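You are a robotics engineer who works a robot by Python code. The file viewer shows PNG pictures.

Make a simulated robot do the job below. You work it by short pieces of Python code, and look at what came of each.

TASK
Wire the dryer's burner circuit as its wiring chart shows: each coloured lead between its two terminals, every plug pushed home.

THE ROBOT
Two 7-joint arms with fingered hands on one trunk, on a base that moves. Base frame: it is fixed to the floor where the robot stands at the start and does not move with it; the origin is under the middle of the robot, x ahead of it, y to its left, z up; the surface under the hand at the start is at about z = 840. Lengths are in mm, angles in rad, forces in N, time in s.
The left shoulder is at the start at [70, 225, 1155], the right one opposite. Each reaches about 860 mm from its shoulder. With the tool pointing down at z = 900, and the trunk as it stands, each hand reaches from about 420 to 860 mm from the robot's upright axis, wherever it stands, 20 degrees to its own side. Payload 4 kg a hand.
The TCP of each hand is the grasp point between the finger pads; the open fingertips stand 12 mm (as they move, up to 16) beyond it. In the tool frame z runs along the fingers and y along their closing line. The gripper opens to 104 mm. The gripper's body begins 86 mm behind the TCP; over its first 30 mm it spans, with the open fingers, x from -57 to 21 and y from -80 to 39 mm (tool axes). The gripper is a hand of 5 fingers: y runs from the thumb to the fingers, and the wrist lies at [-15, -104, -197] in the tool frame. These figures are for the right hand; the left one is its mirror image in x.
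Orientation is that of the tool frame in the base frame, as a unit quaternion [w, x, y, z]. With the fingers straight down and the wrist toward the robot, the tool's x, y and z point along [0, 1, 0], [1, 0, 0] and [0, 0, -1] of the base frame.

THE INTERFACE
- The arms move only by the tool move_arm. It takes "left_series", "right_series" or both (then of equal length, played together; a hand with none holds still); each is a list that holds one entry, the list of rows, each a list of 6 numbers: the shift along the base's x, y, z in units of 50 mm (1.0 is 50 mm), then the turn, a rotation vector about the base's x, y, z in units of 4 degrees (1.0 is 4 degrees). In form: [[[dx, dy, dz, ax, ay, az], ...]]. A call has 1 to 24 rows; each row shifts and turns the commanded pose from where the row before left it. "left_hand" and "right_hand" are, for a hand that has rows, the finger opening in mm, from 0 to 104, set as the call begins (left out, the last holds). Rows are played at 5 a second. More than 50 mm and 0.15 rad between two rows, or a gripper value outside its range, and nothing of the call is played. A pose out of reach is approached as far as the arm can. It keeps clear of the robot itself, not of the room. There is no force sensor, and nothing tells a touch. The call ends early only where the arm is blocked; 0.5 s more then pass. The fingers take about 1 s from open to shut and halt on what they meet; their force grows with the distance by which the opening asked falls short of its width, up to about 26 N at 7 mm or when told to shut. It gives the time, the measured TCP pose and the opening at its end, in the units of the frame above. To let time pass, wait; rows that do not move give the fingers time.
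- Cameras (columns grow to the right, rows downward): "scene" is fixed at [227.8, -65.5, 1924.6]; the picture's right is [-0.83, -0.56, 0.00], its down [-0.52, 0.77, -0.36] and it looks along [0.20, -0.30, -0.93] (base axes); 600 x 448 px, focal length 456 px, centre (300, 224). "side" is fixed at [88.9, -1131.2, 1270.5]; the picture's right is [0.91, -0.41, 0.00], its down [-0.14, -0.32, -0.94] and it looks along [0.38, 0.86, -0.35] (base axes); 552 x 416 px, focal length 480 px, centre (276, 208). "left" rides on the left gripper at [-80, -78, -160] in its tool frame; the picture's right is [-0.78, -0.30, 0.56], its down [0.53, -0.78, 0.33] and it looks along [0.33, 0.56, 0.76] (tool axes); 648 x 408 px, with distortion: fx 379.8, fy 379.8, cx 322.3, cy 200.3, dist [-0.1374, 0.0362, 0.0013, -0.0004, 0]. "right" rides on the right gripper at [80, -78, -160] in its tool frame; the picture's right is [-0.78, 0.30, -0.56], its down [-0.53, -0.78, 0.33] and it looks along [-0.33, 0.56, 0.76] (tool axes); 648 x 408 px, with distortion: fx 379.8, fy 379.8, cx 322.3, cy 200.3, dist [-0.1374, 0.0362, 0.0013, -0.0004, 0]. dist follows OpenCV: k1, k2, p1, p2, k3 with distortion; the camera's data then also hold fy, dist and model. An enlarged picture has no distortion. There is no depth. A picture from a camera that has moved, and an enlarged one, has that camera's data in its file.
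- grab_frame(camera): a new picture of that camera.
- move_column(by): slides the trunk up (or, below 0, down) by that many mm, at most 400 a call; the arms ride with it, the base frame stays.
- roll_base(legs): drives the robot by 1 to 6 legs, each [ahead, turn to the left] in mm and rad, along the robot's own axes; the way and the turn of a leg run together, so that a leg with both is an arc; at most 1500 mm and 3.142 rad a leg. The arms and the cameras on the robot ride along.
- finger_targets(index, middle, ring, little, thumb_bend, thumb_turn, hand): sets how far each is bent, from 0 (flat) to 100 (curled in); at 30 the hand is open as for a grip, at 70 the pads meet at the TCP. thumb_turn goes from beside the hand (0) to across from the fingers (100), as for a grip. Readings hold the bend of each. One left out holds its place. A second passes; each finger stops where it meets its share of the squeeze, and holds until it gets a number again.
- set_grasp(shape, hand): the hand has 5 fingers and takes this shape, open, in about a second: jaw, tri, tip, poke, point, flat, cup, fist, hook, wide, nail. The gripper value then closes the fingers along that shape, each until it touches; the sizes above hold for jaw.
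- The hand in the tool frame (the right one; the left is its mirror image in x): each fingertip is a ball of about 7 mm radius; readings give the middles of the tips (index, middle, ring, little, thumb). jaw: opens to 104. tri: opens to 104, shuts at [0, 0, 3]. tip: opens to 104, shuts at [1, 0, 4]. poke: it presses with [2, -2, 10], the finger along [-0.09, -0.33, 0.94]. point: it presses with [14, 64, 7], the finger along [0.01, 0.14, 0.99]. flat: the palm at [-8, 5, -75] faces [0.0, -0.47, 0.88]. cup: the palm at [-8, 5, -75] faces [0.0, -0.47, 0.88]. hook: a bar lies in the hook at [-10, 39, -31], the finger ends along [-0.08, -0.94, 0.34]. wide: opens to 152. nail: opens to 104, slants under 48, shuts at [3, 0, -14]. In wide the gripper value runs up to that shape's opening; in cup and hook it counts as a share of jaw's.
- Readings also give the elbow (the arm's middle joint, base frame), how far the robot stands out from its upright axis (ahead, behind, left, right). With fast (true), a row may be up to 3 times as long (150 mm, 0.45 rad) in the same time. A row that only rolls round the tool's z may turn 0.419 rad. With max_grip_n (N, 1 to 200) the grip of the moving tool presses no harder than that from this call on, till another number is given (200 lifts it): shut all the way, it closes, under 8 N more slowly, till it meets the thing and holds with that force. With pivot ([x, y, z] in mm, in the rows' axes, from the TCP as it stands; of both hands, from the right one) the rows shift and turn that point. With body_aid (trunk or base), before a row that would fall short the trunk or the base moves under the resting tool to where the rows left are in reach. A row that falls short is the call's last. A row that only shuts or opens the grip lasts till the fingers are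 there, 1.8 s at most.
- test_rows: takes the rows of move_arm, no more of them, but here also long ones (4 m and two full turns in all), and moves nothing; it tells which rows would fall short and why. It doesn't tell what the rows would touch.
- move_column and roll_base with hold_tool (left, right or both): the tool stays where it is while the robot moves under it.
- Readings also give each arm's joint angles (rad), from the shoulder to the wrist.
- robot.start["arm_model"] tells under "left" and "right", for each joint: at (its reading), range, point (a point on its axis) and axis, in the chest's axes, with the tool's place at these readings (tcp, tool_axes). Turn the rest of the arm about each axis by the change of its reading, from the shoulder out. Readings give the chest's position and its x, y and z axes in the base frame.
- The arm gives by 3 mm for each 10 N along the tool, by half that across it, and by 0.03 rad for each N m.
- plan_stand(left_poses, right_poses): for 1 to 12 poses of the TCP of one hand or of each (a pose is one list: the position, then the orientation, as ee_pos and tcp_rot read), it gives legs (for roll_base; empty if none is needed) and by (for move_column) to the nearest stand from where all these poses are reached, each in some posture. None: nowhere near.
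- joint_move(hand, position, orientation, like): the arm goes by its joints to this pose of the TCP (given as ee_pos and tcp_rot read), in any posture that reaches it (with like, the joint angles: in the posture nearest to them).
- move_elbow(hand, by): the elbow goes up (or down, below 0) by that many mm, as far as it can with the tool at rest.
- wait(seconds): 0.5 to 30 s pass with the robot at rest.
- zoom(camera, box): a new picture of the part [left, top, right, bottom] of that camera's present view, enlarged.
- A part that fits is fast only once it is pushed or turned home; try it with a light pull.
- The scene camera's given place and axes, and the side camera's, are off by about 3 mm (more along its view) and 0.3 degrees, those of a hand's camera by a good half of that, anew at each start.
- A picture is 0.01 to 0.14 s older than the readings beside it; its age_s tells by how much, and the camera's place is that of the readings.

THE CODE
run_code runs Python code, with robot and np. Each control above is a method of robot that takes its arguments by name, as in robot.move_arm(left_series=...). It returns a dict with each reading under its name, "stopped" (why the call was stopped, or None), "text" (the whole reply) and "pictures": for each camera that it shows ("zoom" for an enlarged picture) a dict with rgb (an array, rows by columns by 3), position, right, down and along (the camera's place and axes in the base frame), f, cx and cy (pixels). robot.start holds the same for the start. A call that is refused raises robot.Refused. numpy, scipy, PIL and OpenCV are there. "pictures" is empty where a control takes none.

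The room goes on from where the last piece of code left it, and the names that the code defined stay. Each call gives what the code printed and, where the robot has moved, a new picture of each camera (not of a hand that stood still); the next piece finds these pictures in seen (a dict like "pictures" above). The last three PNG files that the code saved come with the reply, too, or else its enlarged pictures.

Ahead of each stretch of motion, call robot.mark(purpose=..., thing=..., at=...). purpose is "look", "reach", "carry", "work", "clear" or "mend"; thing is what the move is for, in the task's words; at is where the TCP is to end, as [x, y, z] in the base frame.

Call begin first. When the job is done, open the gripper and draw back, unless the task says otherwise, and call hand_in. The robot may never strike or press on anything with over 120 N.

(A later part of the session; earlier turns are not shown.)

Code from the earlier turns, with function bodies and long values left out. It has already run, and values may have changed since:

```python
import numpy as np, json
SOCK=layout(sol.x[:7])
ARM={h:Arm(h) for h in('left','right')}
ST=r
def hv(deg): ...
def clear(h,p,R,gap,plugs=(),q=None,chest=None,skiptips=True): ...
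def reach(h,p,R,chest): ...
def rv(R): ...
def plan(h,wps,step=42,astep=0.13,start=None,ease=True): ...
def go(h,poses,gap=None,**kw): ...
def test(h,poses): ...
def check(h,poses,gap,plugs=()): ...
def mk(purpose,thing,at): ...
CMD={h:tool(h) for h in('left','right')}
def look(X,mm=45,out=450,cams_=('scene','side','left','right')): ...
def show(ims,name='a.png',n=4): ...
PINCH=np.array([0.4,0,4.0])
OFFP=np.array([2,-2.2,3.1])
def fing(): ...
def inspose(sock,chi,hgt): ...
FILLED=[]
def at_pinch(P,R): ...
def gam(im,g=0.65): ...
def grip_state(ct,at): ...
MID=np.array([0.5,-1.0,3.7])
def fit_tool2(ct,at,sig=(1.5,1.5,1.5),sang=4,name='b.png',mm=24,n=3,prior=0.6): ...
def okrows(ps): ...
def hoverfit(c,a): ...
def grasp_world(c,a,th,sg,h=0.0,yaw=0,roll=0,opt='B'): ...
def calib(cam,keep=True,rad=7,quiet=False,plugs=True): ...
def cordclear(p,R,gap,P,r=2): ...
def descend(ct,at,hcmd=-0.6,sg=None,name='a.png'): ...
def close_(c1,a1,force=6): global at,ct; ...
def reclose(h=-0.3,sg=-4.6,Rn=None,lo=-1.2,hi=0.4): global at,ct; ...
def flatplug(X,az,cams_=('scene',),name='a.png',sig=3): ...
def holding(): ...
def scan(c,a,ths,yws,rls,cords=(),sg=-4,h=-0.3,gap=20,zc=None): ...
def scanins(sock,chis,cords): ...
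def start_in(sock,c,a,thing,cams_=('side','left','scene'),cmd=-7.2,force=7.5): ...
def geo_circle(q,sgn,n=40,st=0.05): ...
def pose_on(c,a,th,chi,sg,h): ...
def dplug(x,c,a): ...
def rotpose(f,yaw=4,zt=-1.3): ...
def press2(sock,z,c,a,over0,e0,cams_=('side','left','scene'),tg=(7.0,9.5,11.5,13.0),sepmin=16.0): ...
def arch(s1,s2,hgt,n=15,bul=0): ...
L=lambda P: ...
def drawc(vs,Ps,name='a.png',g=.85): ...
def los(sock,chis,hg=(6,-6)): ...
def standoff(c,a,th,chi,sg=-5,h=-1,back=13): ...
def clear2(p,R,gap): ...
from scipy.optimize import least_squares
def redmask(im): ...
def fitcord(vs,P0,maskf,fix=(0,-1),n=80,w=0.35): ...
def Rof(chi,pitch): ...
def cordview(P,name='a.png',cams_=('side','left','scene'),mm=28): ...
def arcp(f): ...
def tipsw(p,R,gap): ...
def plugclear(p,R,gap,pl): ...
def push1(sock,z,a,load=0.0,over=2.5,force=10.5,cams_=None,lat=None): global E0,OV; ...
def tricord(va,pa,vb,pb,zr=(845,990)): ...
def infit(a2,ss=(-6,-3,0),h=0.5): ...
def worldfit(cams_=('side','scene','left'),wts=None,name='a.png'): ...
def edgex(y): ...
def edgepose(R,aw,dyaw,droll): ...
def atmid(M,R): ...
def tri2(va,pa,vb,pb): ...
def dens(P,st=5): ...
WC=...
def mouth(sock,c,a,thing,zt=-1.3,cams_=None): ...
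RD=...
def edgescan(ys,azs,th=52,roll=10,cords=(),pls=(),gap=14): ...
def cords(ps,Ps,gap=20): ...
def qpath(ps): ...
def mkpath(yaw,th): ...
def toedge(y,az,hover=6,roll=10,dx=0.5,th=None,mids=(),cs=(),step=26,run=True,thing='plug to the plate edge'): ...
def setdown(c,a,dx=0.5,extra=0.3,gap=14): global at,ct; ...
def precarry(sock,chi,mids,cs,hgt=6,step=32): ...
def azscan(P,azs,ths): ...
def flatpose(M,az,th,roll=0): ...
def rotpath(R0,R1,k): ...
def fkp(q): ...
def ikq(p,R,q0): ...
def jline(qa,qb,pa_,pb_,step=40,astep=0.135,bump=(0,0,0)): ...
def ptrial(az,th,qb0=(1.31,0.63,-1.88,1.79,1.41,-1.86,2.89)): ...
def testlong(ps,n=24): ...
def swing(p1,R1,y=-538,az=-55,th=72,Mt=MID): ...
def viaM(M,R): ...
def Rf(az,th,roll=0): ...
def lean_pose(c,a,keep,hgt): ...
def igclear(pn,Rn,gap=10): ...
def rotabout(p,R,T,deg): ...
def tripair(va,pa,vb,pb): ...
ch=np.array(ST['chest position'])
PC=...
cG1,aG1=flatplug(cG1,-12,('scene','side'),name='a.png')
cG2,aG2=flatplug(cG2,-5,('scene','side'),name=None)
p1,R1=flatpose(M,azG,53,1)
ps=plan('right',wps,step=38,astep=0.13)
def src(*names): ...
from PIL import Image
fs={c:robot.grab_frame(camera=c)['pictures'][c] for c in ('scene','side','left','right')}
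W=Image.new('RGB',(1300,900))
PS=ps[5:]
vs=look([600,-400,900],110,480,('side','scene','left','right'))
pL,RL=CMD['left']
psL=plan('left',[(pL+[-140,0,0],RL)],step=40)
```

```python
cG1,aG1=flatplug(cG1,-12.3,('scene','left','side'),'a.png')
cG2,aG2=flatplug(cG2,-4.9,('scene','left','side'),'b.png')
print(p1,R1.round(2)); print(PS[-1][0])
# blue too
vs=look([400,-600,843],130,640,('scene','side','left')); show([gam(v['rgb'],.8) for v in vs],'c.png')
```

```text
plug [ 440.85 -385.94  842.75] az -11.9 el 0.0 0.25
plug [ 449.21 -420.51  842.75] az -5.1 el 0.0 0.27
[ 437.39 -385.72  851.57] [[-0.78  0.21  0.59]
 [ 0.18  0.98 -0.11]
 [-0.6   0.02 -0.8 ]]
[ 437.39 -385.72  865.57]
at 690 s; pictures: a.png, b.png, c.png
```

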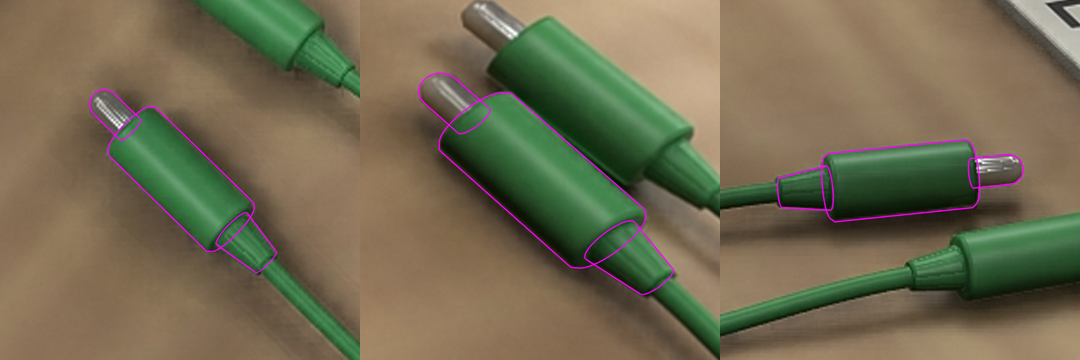

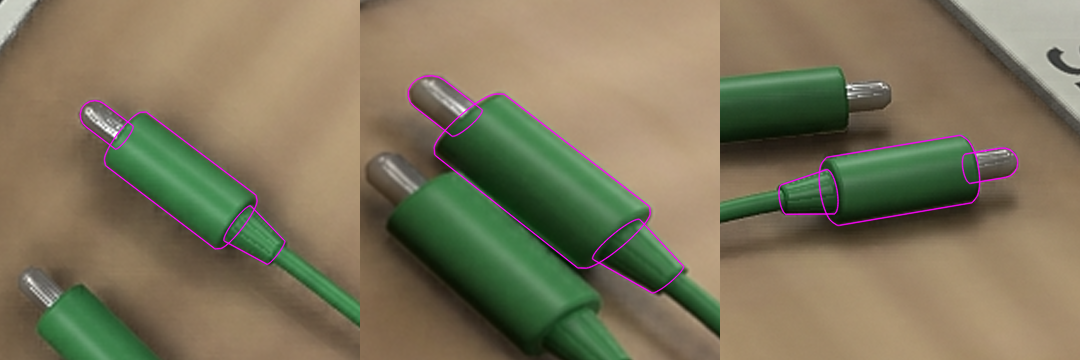

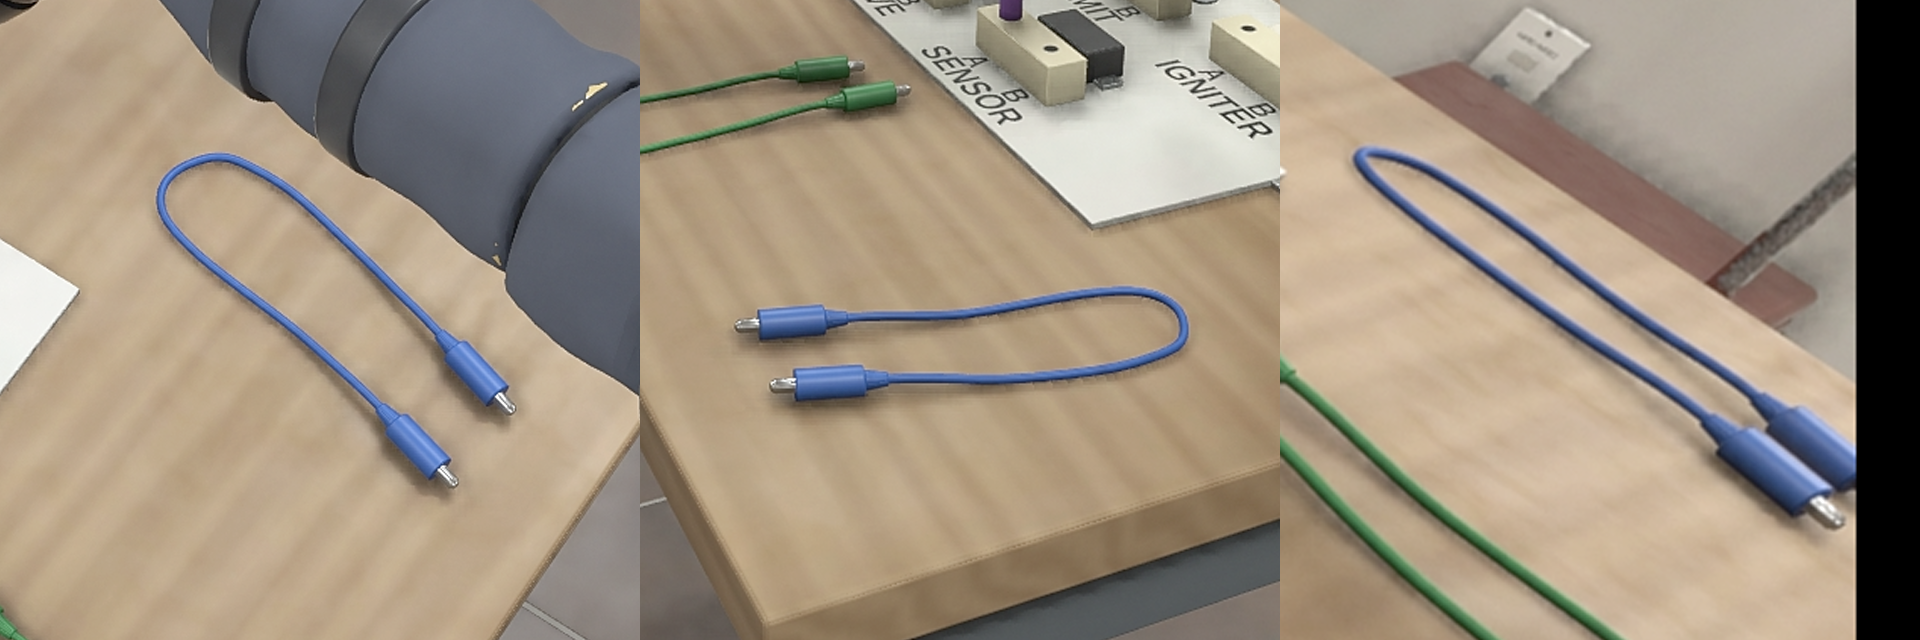

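```python
print(check('right',PS,18,FILLED),cords(PS,[PC,RD,WC],18))
if okrows(PS):
    mk('reach','green lead, first plug',p1); go('right',PS,gap=18); fing()
    ct,at=hoverfit(cG1,aG1)
```

```text
(15, 0.2, {'table': (21.7, 1, 14), 'chart': (105.8, 14, 0), 'blocks': (72.9, 1, 8), 'plugs': (44.6, 0, 7)}) [(36.2, 6), (75.1, 14), (101.6, 14)]
t=693.6 right at [ 439.8 -385.5  865.4] err [ 2.41  0.22 -0.17] rot [-0.12  0.29 -0.35] gap 18.2 chest z 1263.9 elbow [91.0, -555.6, 1231.1] stopped None
  tips [0.3, 15.8, 4.6] [0.0, -16.9, 2.6] gap 18.2 pinchCMD [ 439.45 -386.11  862.14]
{'s': -2.4, 'h': 16.6, 'lat': 1.5, 'sep': 32.8, 'th': 53.9, 'skew': 0.4} 0.28 offset [-0.78  1.7   0.11]
at 694 s; pictures: scene, right, side, b.png
```

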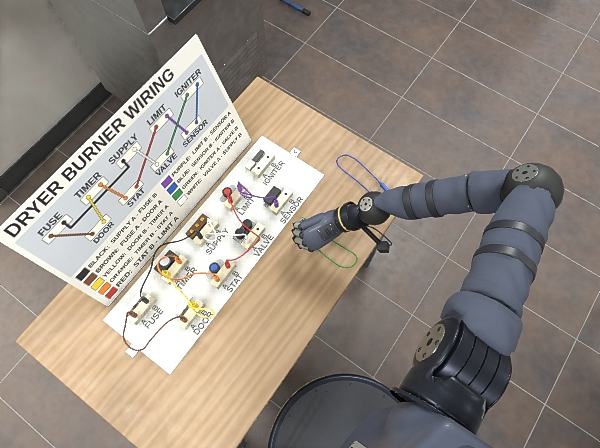

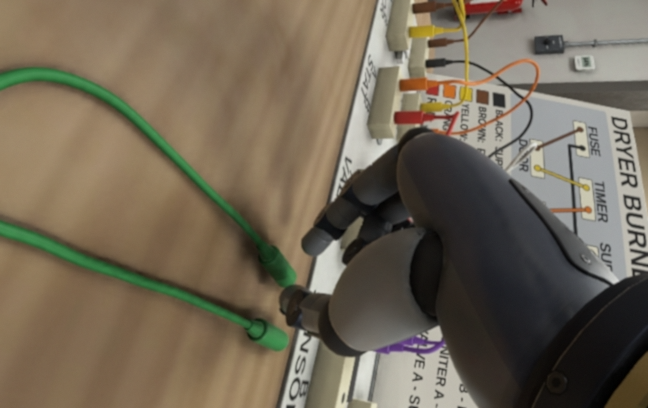

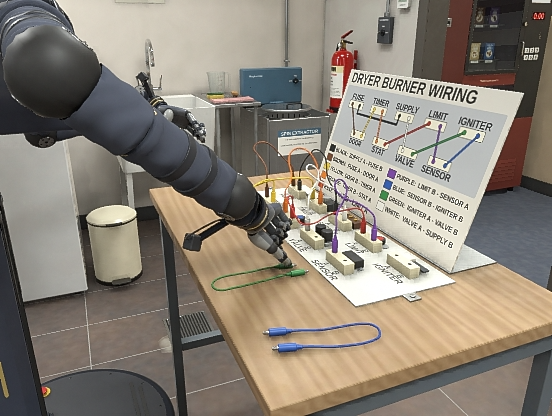

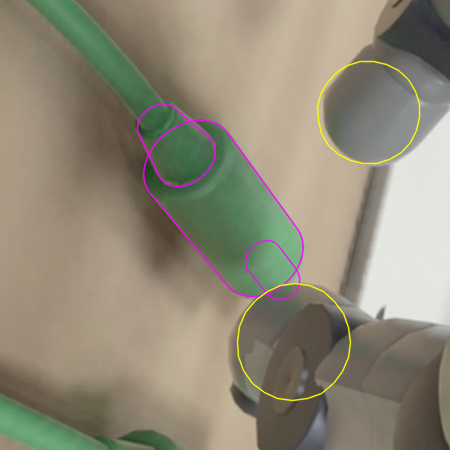

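```python
r_=descend(ct,at,2.2,-3.0); fing(); print(CMD['right'][0]-OFFP+CMD['right'][1]@MID)
vs=look(cG1,30,420,('left','side')); show([gam(v['rgb'],.7) for v in vs],'c.png')
```

```text
t=694.7 right at [ 437.1 -383.1  851.9] err [-0.4   1.44  0.52] rot [-0.12  0.29 -0.35] gap 18.1 chest z 1263.6 elbow [90.9, -551.5, 1217.9] stopped None
down {'s': -2.7, 'h': 2.1, 'lat': -0.6, 'sep': 32.7, 'th': 54.2, 'skew': 0.3} 0.29
  tips [0.3, 15.8, 4.6] [-0.6, -16.9, 3.4] gap 18.1 pinchCMD [ 439.56 -384.93  847.95]
[ 437.09 -383.65  845.01]
at 695 s; pictures: scene, right, side, a.png, c.png
```

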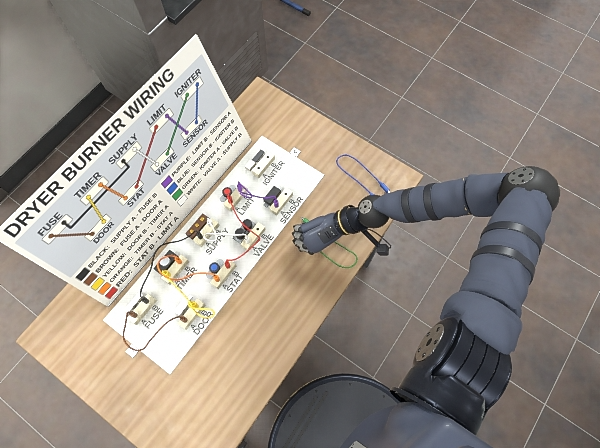

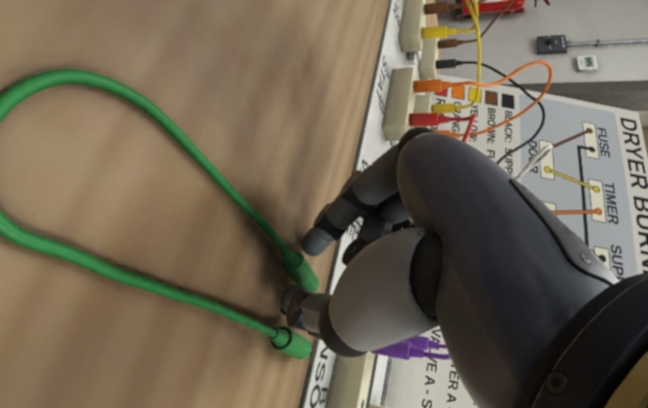

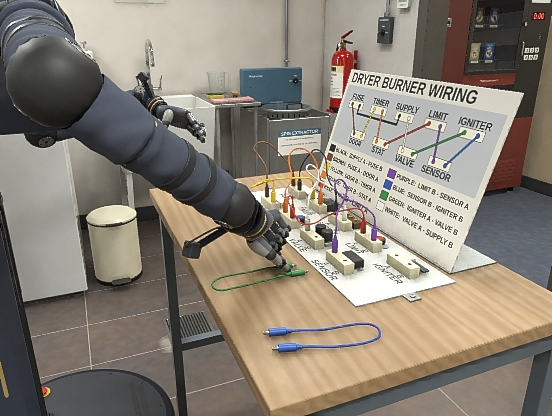

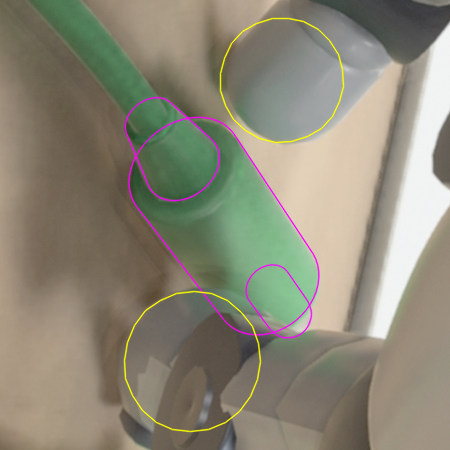

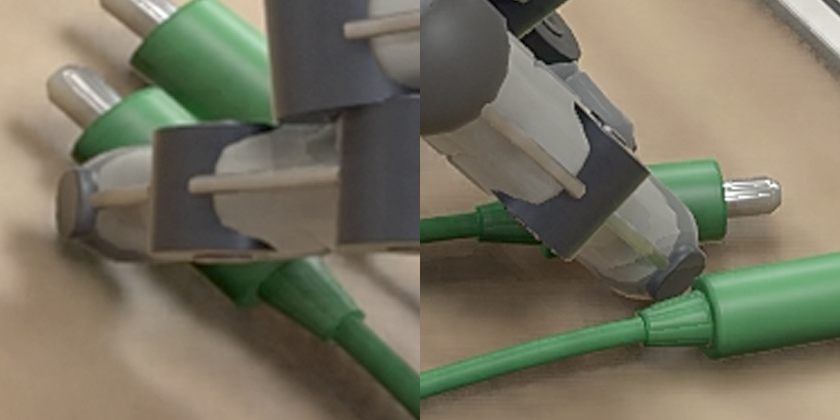

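```python
g=close_(r_[0],r_[1],5.0); print(ct,at)
```

```text
t=695.6 right at [ 437.6 -383.   852.3] err [0.1  1.54 0.92] rot [ 0.03  0.28 -0.42] gap 8.1 chest z 1263.5 elbow [90.9, -551.5, 1217.9] stopped None
  tips [1.0, 11.1, 3.8] [-0.3, -11.3, 3.4] gap 8.1 pinchCMD [ 439.56 -384.93  847.95]
closed {'s': -2.6, 'h': 2.1, 'lat': -0.5, 'sep': 22.4, 'th': 55.7, 'skew': -1.5} 0.26
[-0.65 -0.6   6.8 ] [-0.83 -0.03  0.56]
at 696 s; pictures: scene, right, side, b.png
```

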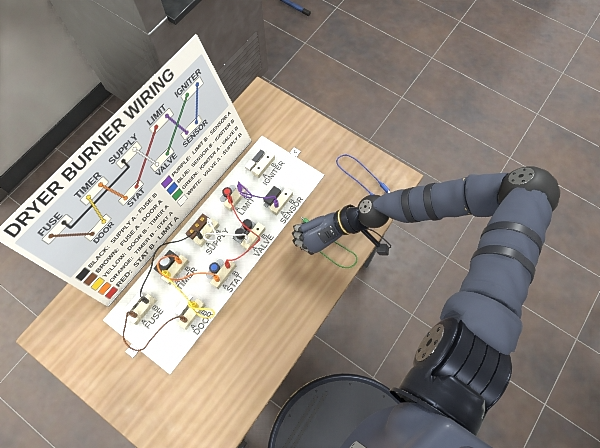

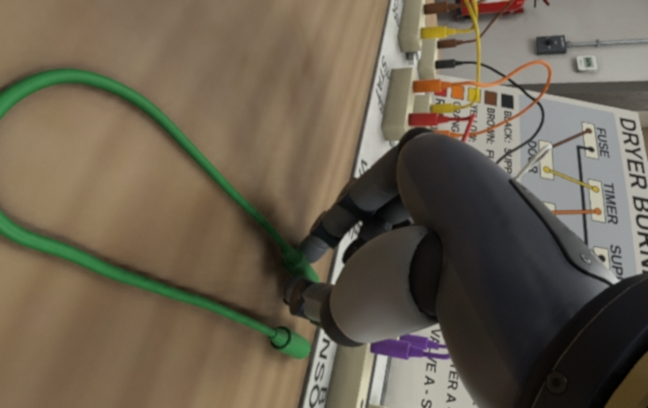

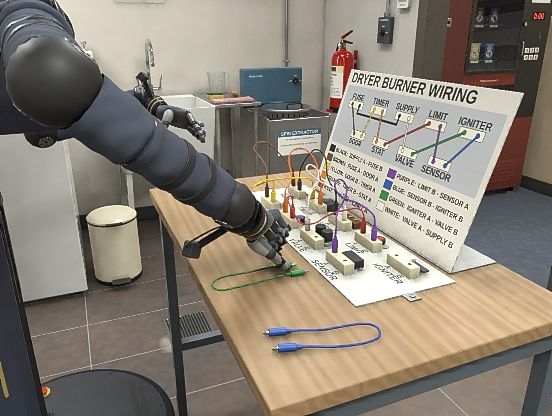

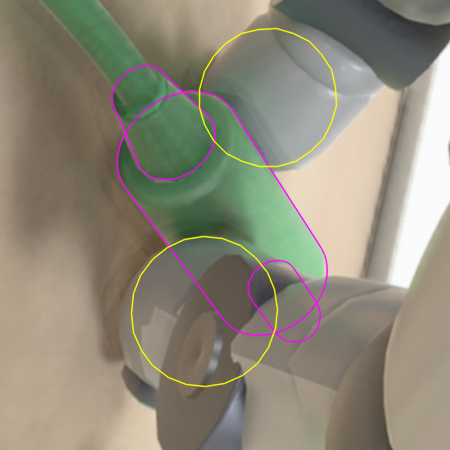

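```python
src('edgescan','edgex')
for y,az in((-370,-48),(-370,-52),(-366,-50),(-374,-50)):
    print(y,az); ps=toedge(y,az,hover=5,dx=-0.5,cs=[RD,PC],run=False)
```

```text
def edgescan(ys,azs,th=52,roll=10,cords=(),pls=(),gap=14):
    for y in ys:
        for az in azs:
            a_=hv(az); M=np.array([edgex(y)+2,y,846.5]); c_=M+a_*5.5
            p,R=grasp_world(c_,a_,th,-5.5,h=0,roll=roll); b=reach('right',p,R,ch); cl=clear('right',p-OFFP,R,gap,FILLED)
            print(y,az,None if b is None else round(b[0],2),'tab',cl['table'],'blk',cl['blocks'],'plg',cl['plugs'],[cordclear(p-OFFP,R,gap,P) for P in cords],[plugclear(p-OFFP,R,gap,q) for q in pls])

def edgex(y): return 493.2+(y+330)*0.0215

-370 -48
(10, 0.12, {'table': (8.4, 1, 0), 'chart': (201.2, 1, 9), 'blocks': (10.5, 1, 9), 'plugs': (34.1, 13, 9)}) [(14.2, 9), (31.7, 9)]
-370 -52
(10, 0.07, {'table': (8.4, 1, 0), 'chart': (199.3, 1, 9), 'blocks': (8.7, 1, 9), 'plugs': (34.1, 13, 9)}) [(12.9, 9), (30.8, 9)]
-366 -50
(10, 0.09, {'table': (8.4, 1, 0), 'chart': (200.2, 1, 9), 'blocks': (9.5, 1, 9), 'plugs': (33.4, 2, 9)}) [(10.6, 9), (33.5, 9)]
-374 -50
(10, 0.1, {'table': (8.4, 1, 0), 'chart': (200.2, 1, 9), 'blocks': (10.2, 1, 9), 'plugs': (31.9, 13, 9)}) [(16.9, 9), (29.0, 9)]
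at 696 s; pictures: none, as the robot has not moved
```

```python
edgescan((-370,-375),(-44,-48,-52),th=46,roll=10.5,cords=[RD,PC],pls=[(cG2,aG2)],gap=14.5)
edgescan((-372,),(-44,-48,),th=50,roll=10.5,cords=[RD,PC],pls=[(cG2,aG2)],gap=14.5)
```

```text
-370 -44 0.59 tab (9.1, 1) blk (10.9, 1) plg (35.6, 2) [(17.4, 2), (42.5, 14)] [(26.4, 4)]
-370 -48 0.58 tab (9.1, 1) blk (8.9, 1) plg (33.4, 2) [(15.0, 2), (41.4, 14)] [(28.3, 4)]
-370 -52 0.56 tab (9.1, 1) blk (6.9, 1) plg (31.5, 2) [(12.5, 2), (40.3, 14)] [(30.3, 4)]
-375 -44 0.6 tab (9.1, 1) blk (10.9, 1) plg (38.5, 13) [(20.4, 2), (39.5, 14)] [(21.7, 4)]
-375 -48 0.58 tab (9.1, 1) blk (8.9, 1) plg (37.0, 2) [(18.0, 2), (38.4, 14)] [(23.6, 4)]
-375 -52 0.57 tab (9.1, 1) blk (7.1, 1) plg (35.3, 2) [(15.7, 2), (37.3, 14)] [(25.6, 4)]
-372 -44 0.61 tab (10.0, 1) blk (10.8, 1) plg (36.2, 13) [(17.8, 2), (37.1, 14)] [(24.1, 4)]
-372 -48 0.59 tab (10.0, 1) blk (8.8, 1) plg (35.2, 2) [(15.6, 2), (36.0, 14)] [(25.9, 4)]
at 696 s; pictures: none, as the robot has not moved
```

```python
ps=toedge(-372,-50,hover=5,dx=-0.5,cs=[RD,PC],thing='green lead, first plug')
ct,at,s_=fit_tool2(ct,at,(1.2,1.2,1.2),5,'b.png',mm=24); print(grip_state(ct,at),round(s_,2))
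c,a=worldfit(('side','left'))
```

```text
(10, 0.09, {'table': (8.4, 1, 0), 'chart': (200.2, 1, 9), 'blocks': (9.8, 1, 9), 'plugs': (33.1, 13, 9)}) [(15.2, 9), (30.1, 9)]
t=698.0 right at [ 492.2 -373.9  859.5] err [-0.16 -0.81 -0.36] rot [-0.1   0.53  0.16] gap 7.9 chest z 1263.6 elbow [119.3, -540.2, 1180.9] stopped None
  tips [1.0, 11.1, 3.8] [-0.1, -12.3, 2.8] gap 7.9 pinchCMD [ 494.07 -374.17  856.38]
{'s': -2.7, 'h': 3.1, 'lat': -0.2, 'sep': 23.4, 'th': 56.1, 'skew': -1.9} 0.27
world [ 494.63 -374.49  849.05] az -48.1 el -2.4 d [ 1.5  -0.48 -1.58] 0.22
at 698 s; pictures: scene, right, side, b.png, a.png
```

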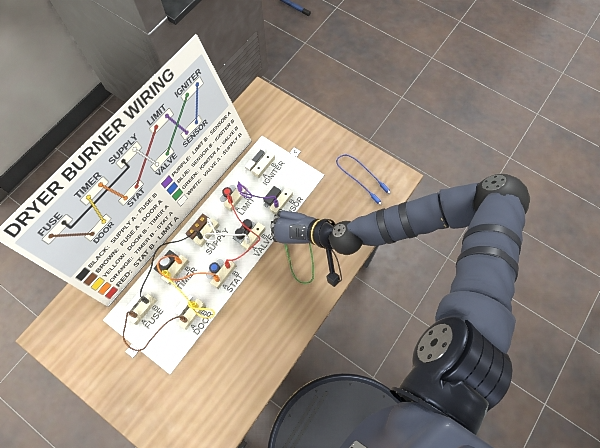

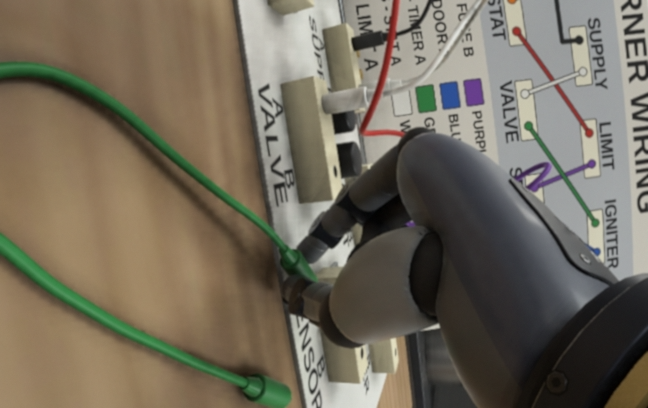

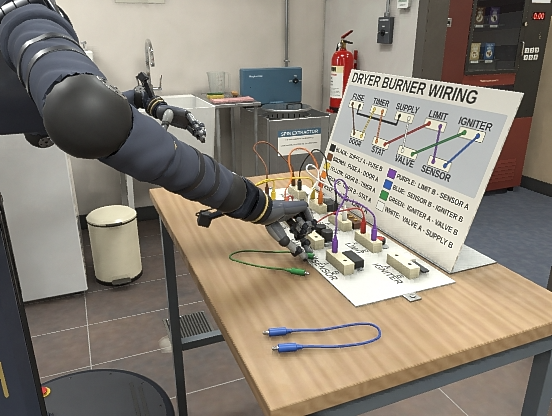

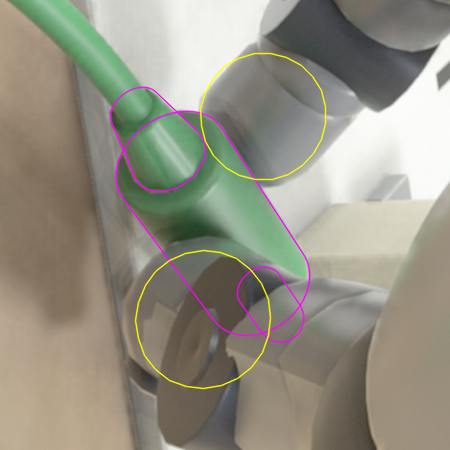

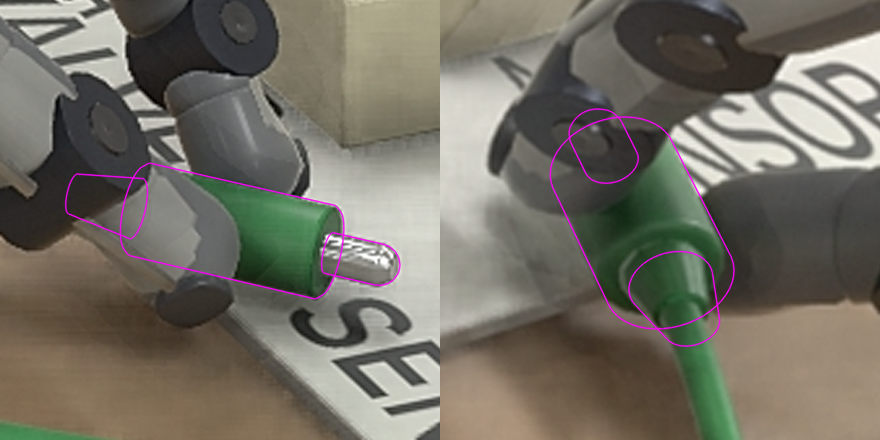

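```python
calib('left'); c,a=worldfit(('side','left'))
```

```text
calib left [-0.11  0.48 -0.13  0.01  0.09 -0.12] {'IGNITER A': 0.1, 'IGNITER B': 0.0, 'VALVE B': 0.1, 'FUSE A*': 0.2, 'DOOR A*': 0.0, 'SUPPLY A*': 0.3, 'FUSE B*': 0.3, 'DOOR B*': 1.1, 'TIMER A*': 0.9, 'STAT A*': 0.4, 'TIMER B*': 0.4}
world [ 494.4  -374.89  849.19] az -48.3 el -2.0 d [ 1.28 -0.88 -1.45] 0.25
at 698 s; pictures: a.png
```

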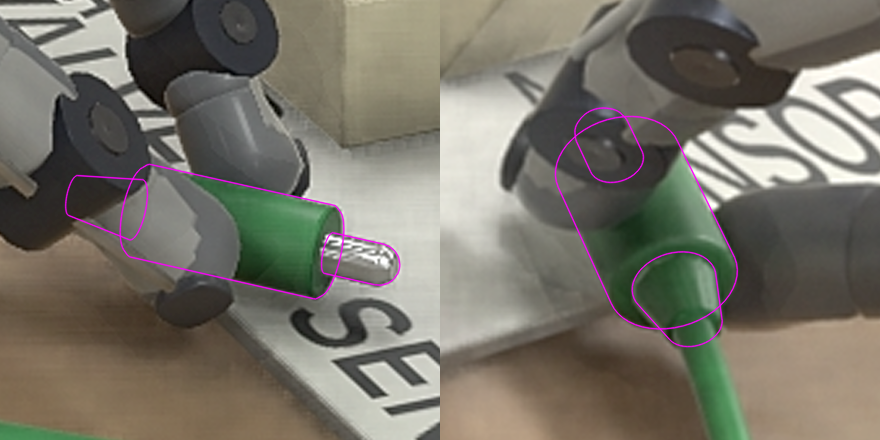

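```python
g,cE=setdown(c,a,dx=-0.2,extra=0.4,gap=14.5)
c,a=worldfit(('side','left')); print('inside',c[0]-edgex(c[1]))
```

```text
t=698.9 right at [ 493.6 -374.1  856.3] err [-0.14 -1.01 -0.47] rot [-0.01  0.45 -0.23] gap 7.9 chest z 1263.6 elbow [121.1, -540.3, 1174.5] stopped None
  tips [1.0, 11.1, 3.8] [1.0, -12.1, 3.1] gap 7.9 pinchCMD [ 495.45 -374.17  853.3 ]
t=700.2 right at [ 493.5 -374.3  856.1] err [-0.24 -1.21 -0.67] rot [-0.05  0.63 -0.22] gap 13.6 chest z 1263.6 elbow [121.1, -540.3, 1174.5] stopped None
  tips [0.2, 14.6, 3.7] [0.4, -15.3, 3.2] gap 13.6 pinchCMD [ 495.45 -374.17  853.3 ]
open {'s': -2.7, 'h': 3.1, 'lat': 0.7, 'sep': 29.9, 'th': 54.2, 'skew': 8.5} 0.31
world [ 496.27 -374.8   846.8 ] az -41.4 el 0.2 d [ 0.81 -1.55 -0.78] 0.24
inside 4.034506156168675
at 700 s; pictures: scene, right, side, b.png, a.png
```

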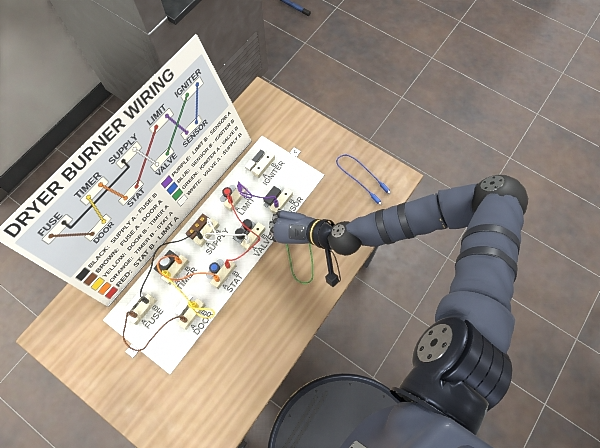

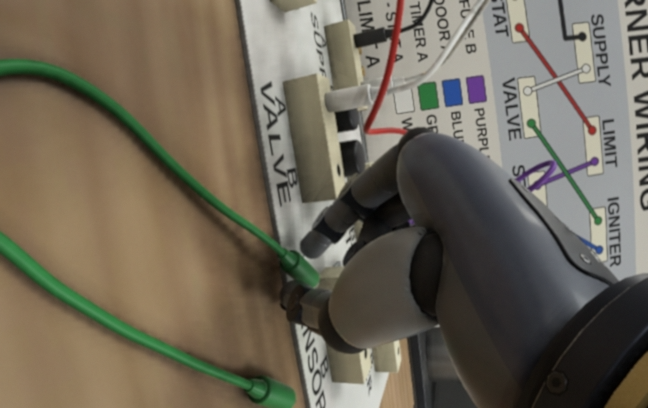

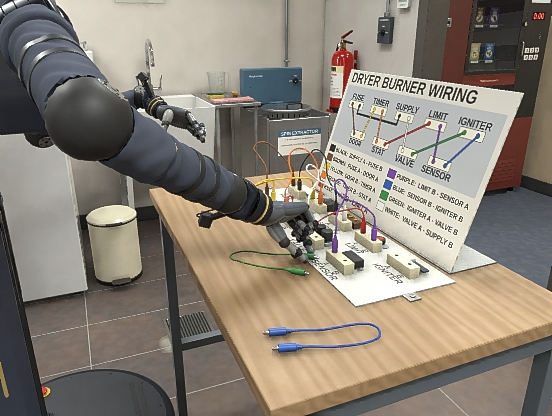

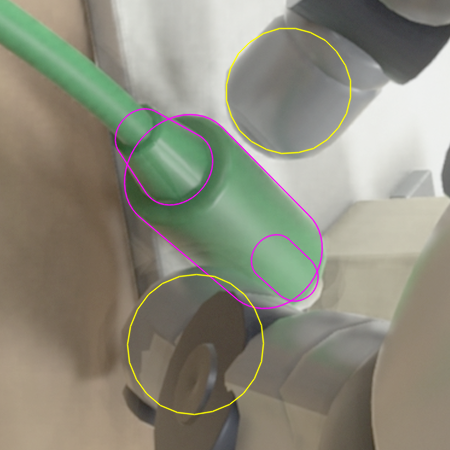

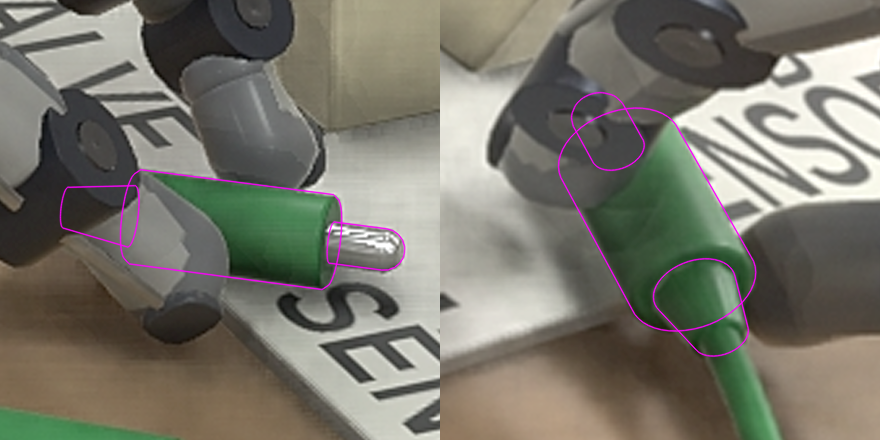

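```python
_,Rn=grasp_world(np.zeros(3),hv(-48),46,-5,roll=11)
p,R=CMD['right']; cw=p+R@ct; aw=R@at
dw=np.cross(Rn[:,1],aw); dw*=np.sign(dw@Rn[:,2])/np.linalg.norm(dw); pp=cw+aw*-5-dw*-0.2-Rn@MID
print(pp-p, clear('right',pp-OFFP,Rn,14.5,FILLED), okrows([(pp,Rn)]) )
mk('reach','green lead, first plug (full-width grip)',pp)
g=reclose(h=-0.2,sg=-5,Rn=Rn,lo=-0.9,hi=0.5); print(ct,at)
```

```text
[-1.18  2.89 -3.14] {'table': (9.9, 4), 'chart': (201.3, 1), 'blocks': (11.5, 1), 'plugs': (35.5, 2)} True
t=701.2 right at [ 493.7 -369.7  853.8] err [1.13 0.5  0.17] rot [-0.07  0.53 -0.33] gap 13.7 chest z 1263.6 elbow [117.7, -533.4, 1156.1] stopped None
astride {'s': -4.6, 'h': 0.7, 'lat': -0.4, 'sep': 29.9, 'th': 45.5, 'skew': 5.5} 0.26
t=701.5 right at [ 493.9 -369.8  853.6] err [1.23 0.28 0.76] rot [-0.22  0.48 -0.37] gap 13.7 chest z 1263.6 elbow [117.7, -533.4, 1156.1] stopped None
astride {'s': -4.6, 'h': 0.3, 'lat': -0.5, 'sep': 29.9, 'th': 45.6, 'skew': 5.7} 0.26
t=703.0 right at [ 491.9 -370.1  852.1] err [-0.77 -0.02 -0.74] rot [-0.07  0.53 -0.33] gap 5.7 chest z 1263.6 elbow [117.7, -533.4, 1156.1] stopped None
  tips [0.6, 11.1, 5.2] [-0.4, -12.4, 2.2] gap 5.7 pinchCMD [ 494.78 -371.53  849.74]
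closed {'s': -4.5, 'h': -0.3, 'lat': 0.0, 'sep': 23.7, 'th': 46.7, 'skew': 3.6} 0.22
[-3.43 -0.85  6.59] [-0.73  0.06  0.69]
at 703 s; pictures: scene, right, side, a.png, b.png
```

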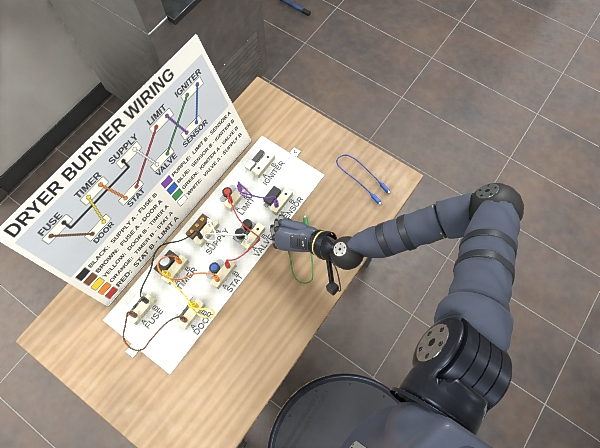

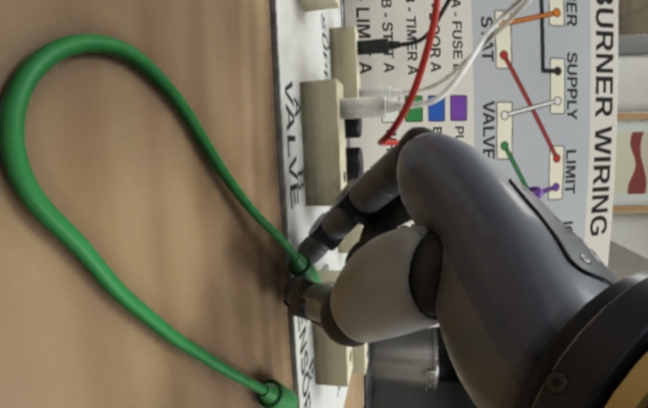

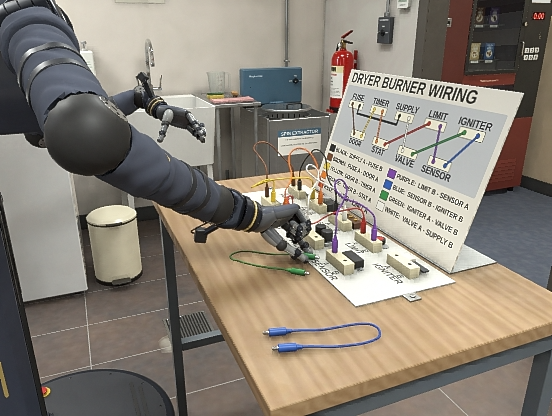

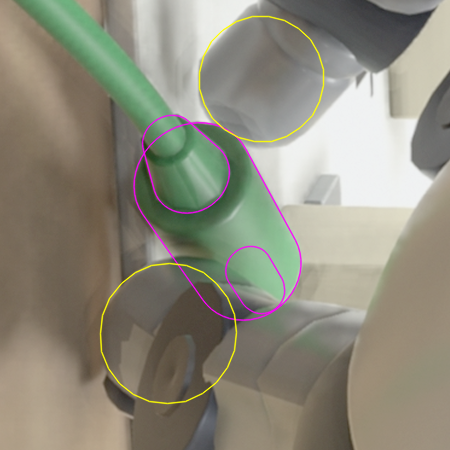

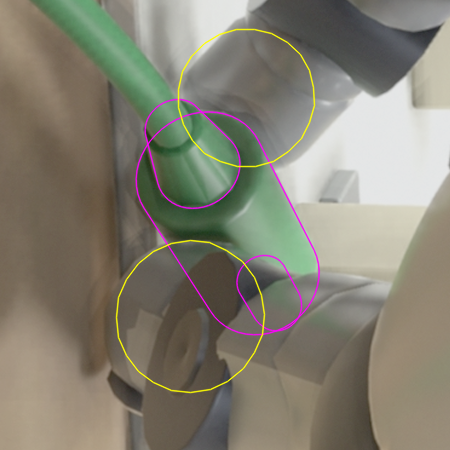

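```python
INH=(ct,at); TH=g['th']; sock='VALVE B'; SKIP=[sock]
scanins(sock,(-20,0,10,20,30,40,50,60,70,80),[RD,WC,PC]); los(sock,(20,30,40,50,60))
print(RD.round(0)[::max(1,len(RD)//14)])
```

```text
-20 0.35 blk (19.4, 1) plg (-5.9, 4) chart (169.3, 3) [(-6.7, 3), (1.2, 4), (31.1, 1)]
0 0.45 blk (20.1, 6) plg (3.7, 4) chart (172.5, 0) [(-8.2, 3), (9.2, 3), (18.4, 1)]
10 0.5 blk (19.4, 6) plg (7.9, 3) chart (169.3, 0) [(-9.4, 3), (12.4, 3), (10.7, 2)]
20 0.54 blk (18.4, 6) plg (10.5, 3) chart (166.2, 0) [(-8.3, 3), (15.1, 3), (3.9, 2)]
30 0.57 blk (13.3, 11) plg (11.2, 8) chart (161.7, 1) [(-5.1, 3), (17.2, 3), (-0.7, 2)]
40 0.61 blk (9.6, 11) plg (6.9, 8) chart (156.8, 1) [(-1.3, 3), (19.7, 3), (-4.5, 2)]
50 0.68 blk (3.2, 14) plg (-1.4, 11) chart (152.6, 1) [(1.8, 3), (22.5, 3), (-7.9, 2)]
60 0.77 blk (1.8, 14) plg (-9.8, 11) chart (149.0, 1) [(4.5, 3), (25.3, 3), (-11.0, 2)]
70 0.87 blk (-0.9, 14) plg (-11.9, 14) chart (145.5, 2) [(6.9, 3), (28.3, 3), (-15.5, 17)]
80 0.93 blk (-2.2, 14) plg (-4.1, 16) chart (141.2, 2) [(9.5, 3), (31.1, 3), (-10.9, 17)]
20 [[-3, -7], [14, 3], [-7, -5]] 0.54
30 [[-4, -10], [14, 3], [-9, -6]] 0.56
40 [[-10, -9], [15, 4], [-10, -7]] 0.6
50 [[-10, -12], [16, 5], [-10, -7]] 0.67
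60 [[-5, -7], [17, 6], [-8, -6]] 0.76
[[ 639. -351.  899.]
 [ 633. -347.  913.]
 [ 621. -339.  915.]
 [ 609. -330.  912.]
 [ 596. -322.  908.]
 [ 583. -317.  903.]
 [ 570. -314.  897.]
 [ 556. -311.  891.]
 [ 542. -309.  889.]
 [ 526. -309.  888.]
 [ 513. -304.  890.]
 [ 509. -291.  896.]
 [ 511. -276.  900.]
 [ 513. -262.  904.]
 [ 515. -248.  909.]
 [ 518. -234.  916.]
 [ 525. -222.  919.]
 [ 537. -214.  915.]
 [ 541. -211.  900.]]
at 703 s; pictures: none, as the robot has not moved
```

```python
for chi in(28,33,38):
    o=[]
    for hg,gp in((6,9),(-9.5,9),(-9.5,15)):
        pe,Re=inspose(sock,chi,hg); o.append([cordclear(pe-OFFP,Re,gp,P) for P in(RD,PC)])
    print(chi,o)
mids=[((484,-370,876),0.18),((486,-364,905),0.6),((508,-349,914),0.88)]
ps=precarry(sock,33,mids,[RD,WC,PC]); print(okrows(ps))
Q=qpath(ps); print(np.round(Q[::2],2))
```

```text
28 [[(3.6, 3), (3.7, 2)], [(-2.0, 3), (9.7, 2)], [(-3.8, 3), (9.4, 2)]]
33 [[(4.0, 3), (1.6, 2)], [(-0.6, 3), (6.7, 2)], [(-2.2, 3), (6.3, 2)]]
38 [[(4.5, 3), (-1.1, 2)], [(0.9, 3), (3.4, 2)], [(-0.6, 3), (3.1, 2)]]
(21, 0.02, {'table': (15.9, 4, 0), 'chart': (165.8, 1, 20), 'blocks': (10.2, 1, 0), 'plugs': (13.1, 11, 20), 'ik': (14, np.float64(2.0), np.float64(0.03))}) [(2.6, 20), (21.7, 20), (-0.0, 18)]
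[ 1.62  1.09 -2.55  1.96  2.84  0.92  0.27]
pin {'table': 14.2, 'chart': 180.8, 'blocks': 6.0, 'plugs': 28.9} [26, 53, 57]
right hand would fall short: row 16, 17 (row 16: joint 3, 5 at its end (1 is at the shoulder); short by 9.0 mm and 0.122 rad; another posture of the arm reaches the last pose; with body_aid the robot looks for a place from which the rows are in reach)
right fingertips at the last pose, as now bent (base frame): [[547.0, -341.0, 
False
[[ 0.34  1.28 -1.13  1.96  2.55  0.64 -2.07]
 [ 0.34  1.32 -1.13  2.02  2.6   0.7  -1.85]
 [ 0.35  1.35 -1.12  2.05  2.65  0.74 -1.64]
 [ 0.36  1.36 -1.12  2.07  2.7   0.77 -1.44]
 [ 0.37  1.38 -1.11  2.09  2.77  0.8  -1.24]
 [ 0.38  1.39 -1.1   2.11  2.83  0.83 -1.04]
 [ 1.57  1.32 -2.4   2.1   2.84  0.92 -0.54]
 [ 1.68  1.25 -2.55  2.08  2.84  0.94 -0.22]
 [ 1.66  1.19 -2.55  2.04  2.84  0.93  0.07]
 [ 1.63  1.12 -2.55  1.98  2.84  0.92  0.23]
 [ 1.62  1.09 -2.55  1.96  2.84  0.92  0.27]]
at 703 s; pictures: scene, side
```

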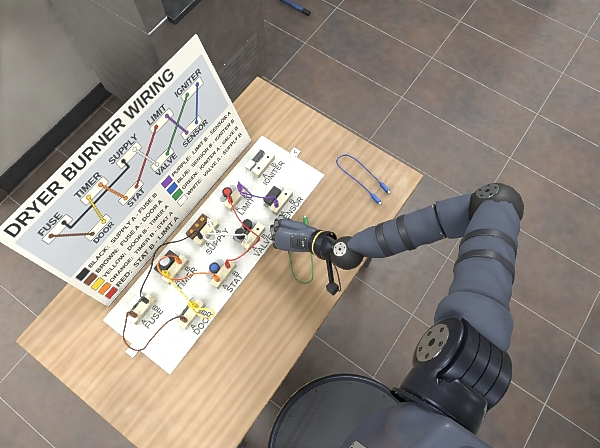

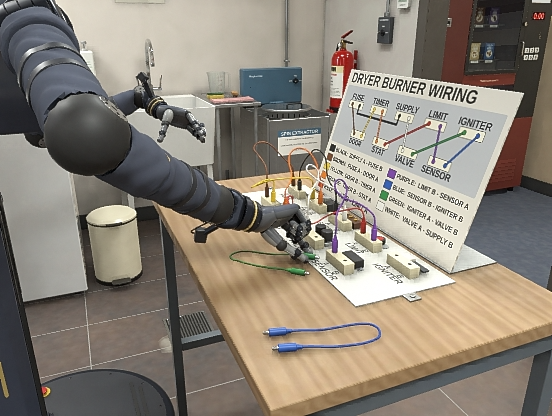

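```python
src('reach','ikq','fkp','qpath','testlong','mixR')
print(ARM['right'].lo,ARM['right'].hi, np.round(ST['right_joint angles'],2))
for chi in(28,33,38,45):
    pe,Re=inspose(sock,chi,6); b=reach('right',pe,Re,ch); print(chi,round(b[0],2),np.round(b[1],2))
```

```text
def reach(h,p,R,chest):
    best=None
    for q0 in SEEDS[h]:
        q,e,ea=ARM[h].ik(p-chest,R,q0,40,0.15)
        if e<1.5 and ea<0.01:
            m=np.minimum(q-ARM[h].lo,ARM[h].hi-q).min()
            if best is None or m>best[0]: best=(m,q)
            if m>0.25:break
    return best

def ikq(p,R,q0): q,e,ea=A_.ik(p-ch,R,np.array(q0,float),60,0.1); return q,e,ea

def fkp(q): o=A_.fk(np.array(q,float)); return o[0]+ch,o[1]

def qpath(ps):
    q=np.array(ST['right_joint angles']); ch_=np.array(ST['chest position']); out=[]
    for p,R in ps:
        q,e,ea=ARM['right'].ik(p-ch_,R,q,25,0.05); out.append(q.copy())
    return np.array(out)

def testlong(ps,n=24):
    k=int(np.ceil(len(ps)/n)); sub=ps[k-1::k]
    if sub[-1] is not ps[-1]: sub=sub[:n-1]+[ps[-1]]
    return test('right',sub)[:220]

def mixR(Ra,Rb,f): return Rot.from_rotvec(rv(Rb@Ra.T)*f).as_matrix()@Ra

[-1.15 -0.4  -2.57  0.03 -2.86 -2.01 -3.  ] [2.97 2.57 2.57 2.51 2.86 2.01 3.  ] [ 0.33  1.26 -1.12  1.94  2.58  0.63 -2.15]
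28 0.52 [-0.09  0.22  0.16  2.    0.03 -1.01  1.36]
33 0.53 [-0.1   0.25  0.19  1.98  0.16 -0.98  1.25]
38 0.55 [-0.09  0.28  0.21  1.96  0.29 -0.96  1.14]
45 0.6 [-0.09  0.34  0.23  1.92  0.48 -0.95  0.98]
at 703 s; pictures: none, as the robot has not moved
```

```python
A_=ARM['right']; ch=np.array(ST['chest position'])
def family(p,R,q0,chest=None,j=1,vals=np.arange(0.2,1.55,0.22)):
    chest=ch if chest is None else chest; out=[]; q=np.array(q0,float)
    for v in vals:
        def rs(x):
            qq=np.insert(x,j,v); o=A_.fk(qq); return np.r_[(o[0]+chest-p)/100,rv(o[1]@R.T)]
        s=least_squares(rs,np.delete(q,j))
        if s.cost<1e-6: q=np.insert(s.x,j,v); out.append(q.copy())
    return np.array(out)
for chi in(15,25,33):
    pe,Re=inspose(sock,chi,6); print(chi); print(family(pe,Re,[-0.1,0.25,0.19,1.98,0.16+np.pi,0.98,1.25-np.pi]).round(2))
```

```text
15
[[-0.07  0.2   0.04  2.01  2.86  1.12 -1.45]
 [-0.06  0.42 -0.12  2.01  2.89  1.19 -1.2 ]
 [-0.    0.64 -0.31  2.01  2.94  1.24 -0.95]
 [ 0.14  0.86 -0.58  2.01  3.01  1.28 -0.69]
 [ 0.61  1.08 -1.22  2.01  3.12  1.31 -0.31]]
25
[[-0.09  0.2   0.14  2.    3.09  1.03 -1.71]
 [-0.1   0.42 -0.01  2.    3.09  1.04 -1.44]
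 [-0.08  0.64 -0.18  2.    3.09  1.05 -1.17]
 [ 0.01  0.86 -0.4   2.    3.09  1.06 -0.89]
 [ 0.28  1.08 -0.82  2.    3.1   1.08 -0.57]]
33
[[-0.08  0.2   0.22  1.98  3.3   0.99 -1.95]
 [-0.12  0.42  0.07  1.98  3.28  0.95 -1.67]
 [-0.11  0.64 -0.09  1.98  3.25  0.92 -1.39]
 [-0.06  0.86 -0.29  1.98  3.21  0.9  -1.09]
 [ 0.14  1.08 -0.63  1.98  3.16  0.89 -0.75]]
at 703 s; pictures: none, as the robot has not moved
```

```python
qa=np.array(ST['right_joint angles']); p0,R0=CMD['right']; chi=35
pe,Re=inspose(sock,chi,6); fam=family(pe,Re,[-0.1,0.25,0.19,1.98,0.16,-0.98,1.25],vals=np.arange(0.3,1.2,0.2)); print(fam.round(2))
def mkpath(qb,P1=(484,-370,878),P2=(512,-347,916),bump=(-10,0,12),step=32,astep=0.13):
    a_=at_pinch(P1,R0); qa1,_,_=ikq(*a_,qa); b_=at_pinch(P2,Re); qb1,_,_=ikq(*b_,qb)
    P=pe+Re@PINCH; back=np.array(P2)-P; back[2]=0; back*=10/np.linalg.norm(back)
    wps=[a_]+jline(qa1,qb1,a_,b_,bump=bump)+[at_pinch(P+back+[0,0,14],Re),(pe,Re,8)]
    return plan('right',wps,step=step,astep=astep)
for qb in fam[1:]:
    ps=mkpath(qb); print(qb[1].round(2),len(ps),testlong(ps)[:150].replace('\n',' '))
```

```text
[[-0.1   0.3   0.17  1.97  0.21 -0.96  1.25]
 [-0.12  0.5   0.03  1.97  0.18 -0.92  1.51]
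 [-0.11  0.7  -0.12  1.97  0.15 -0.89  1.78]
 [-0.05  0.9  -0.31  1.97  0.1  -0.86  2.06]
 [ 0.14  1.1  -0.64  1.97  0.03 -0.85  2.37]]
0.5 29 right hand would fall short: row 13, 14, 15 (row 13: joint 3, 5 at its end (1 is at the shoulder); short by 18.0 mm and 0.105 rad; another posture of 
0.7 29 every row is in reach right fingertips at the last pose, as now bent (base frame): [[548.0, -341.0, 899.0], [502.0, -359.0, 932.0], [485.0, -365.0, 92
0.9 29 every row is in reach right fingertips at the last pose, as now bent (base frame): [[548.0, -341.0, 899.0], [502.0, -359.0, 932.0], [485.0, -365.0, 92
1.1 29 every row is in reach right fingertips at the last pose, as now bent (base frame): [[548.0, -341.0, 899.0], [502.0, -359.0, 932.0], [485.0, -365.0, 92
at 703 s; pictures: scene, side
```

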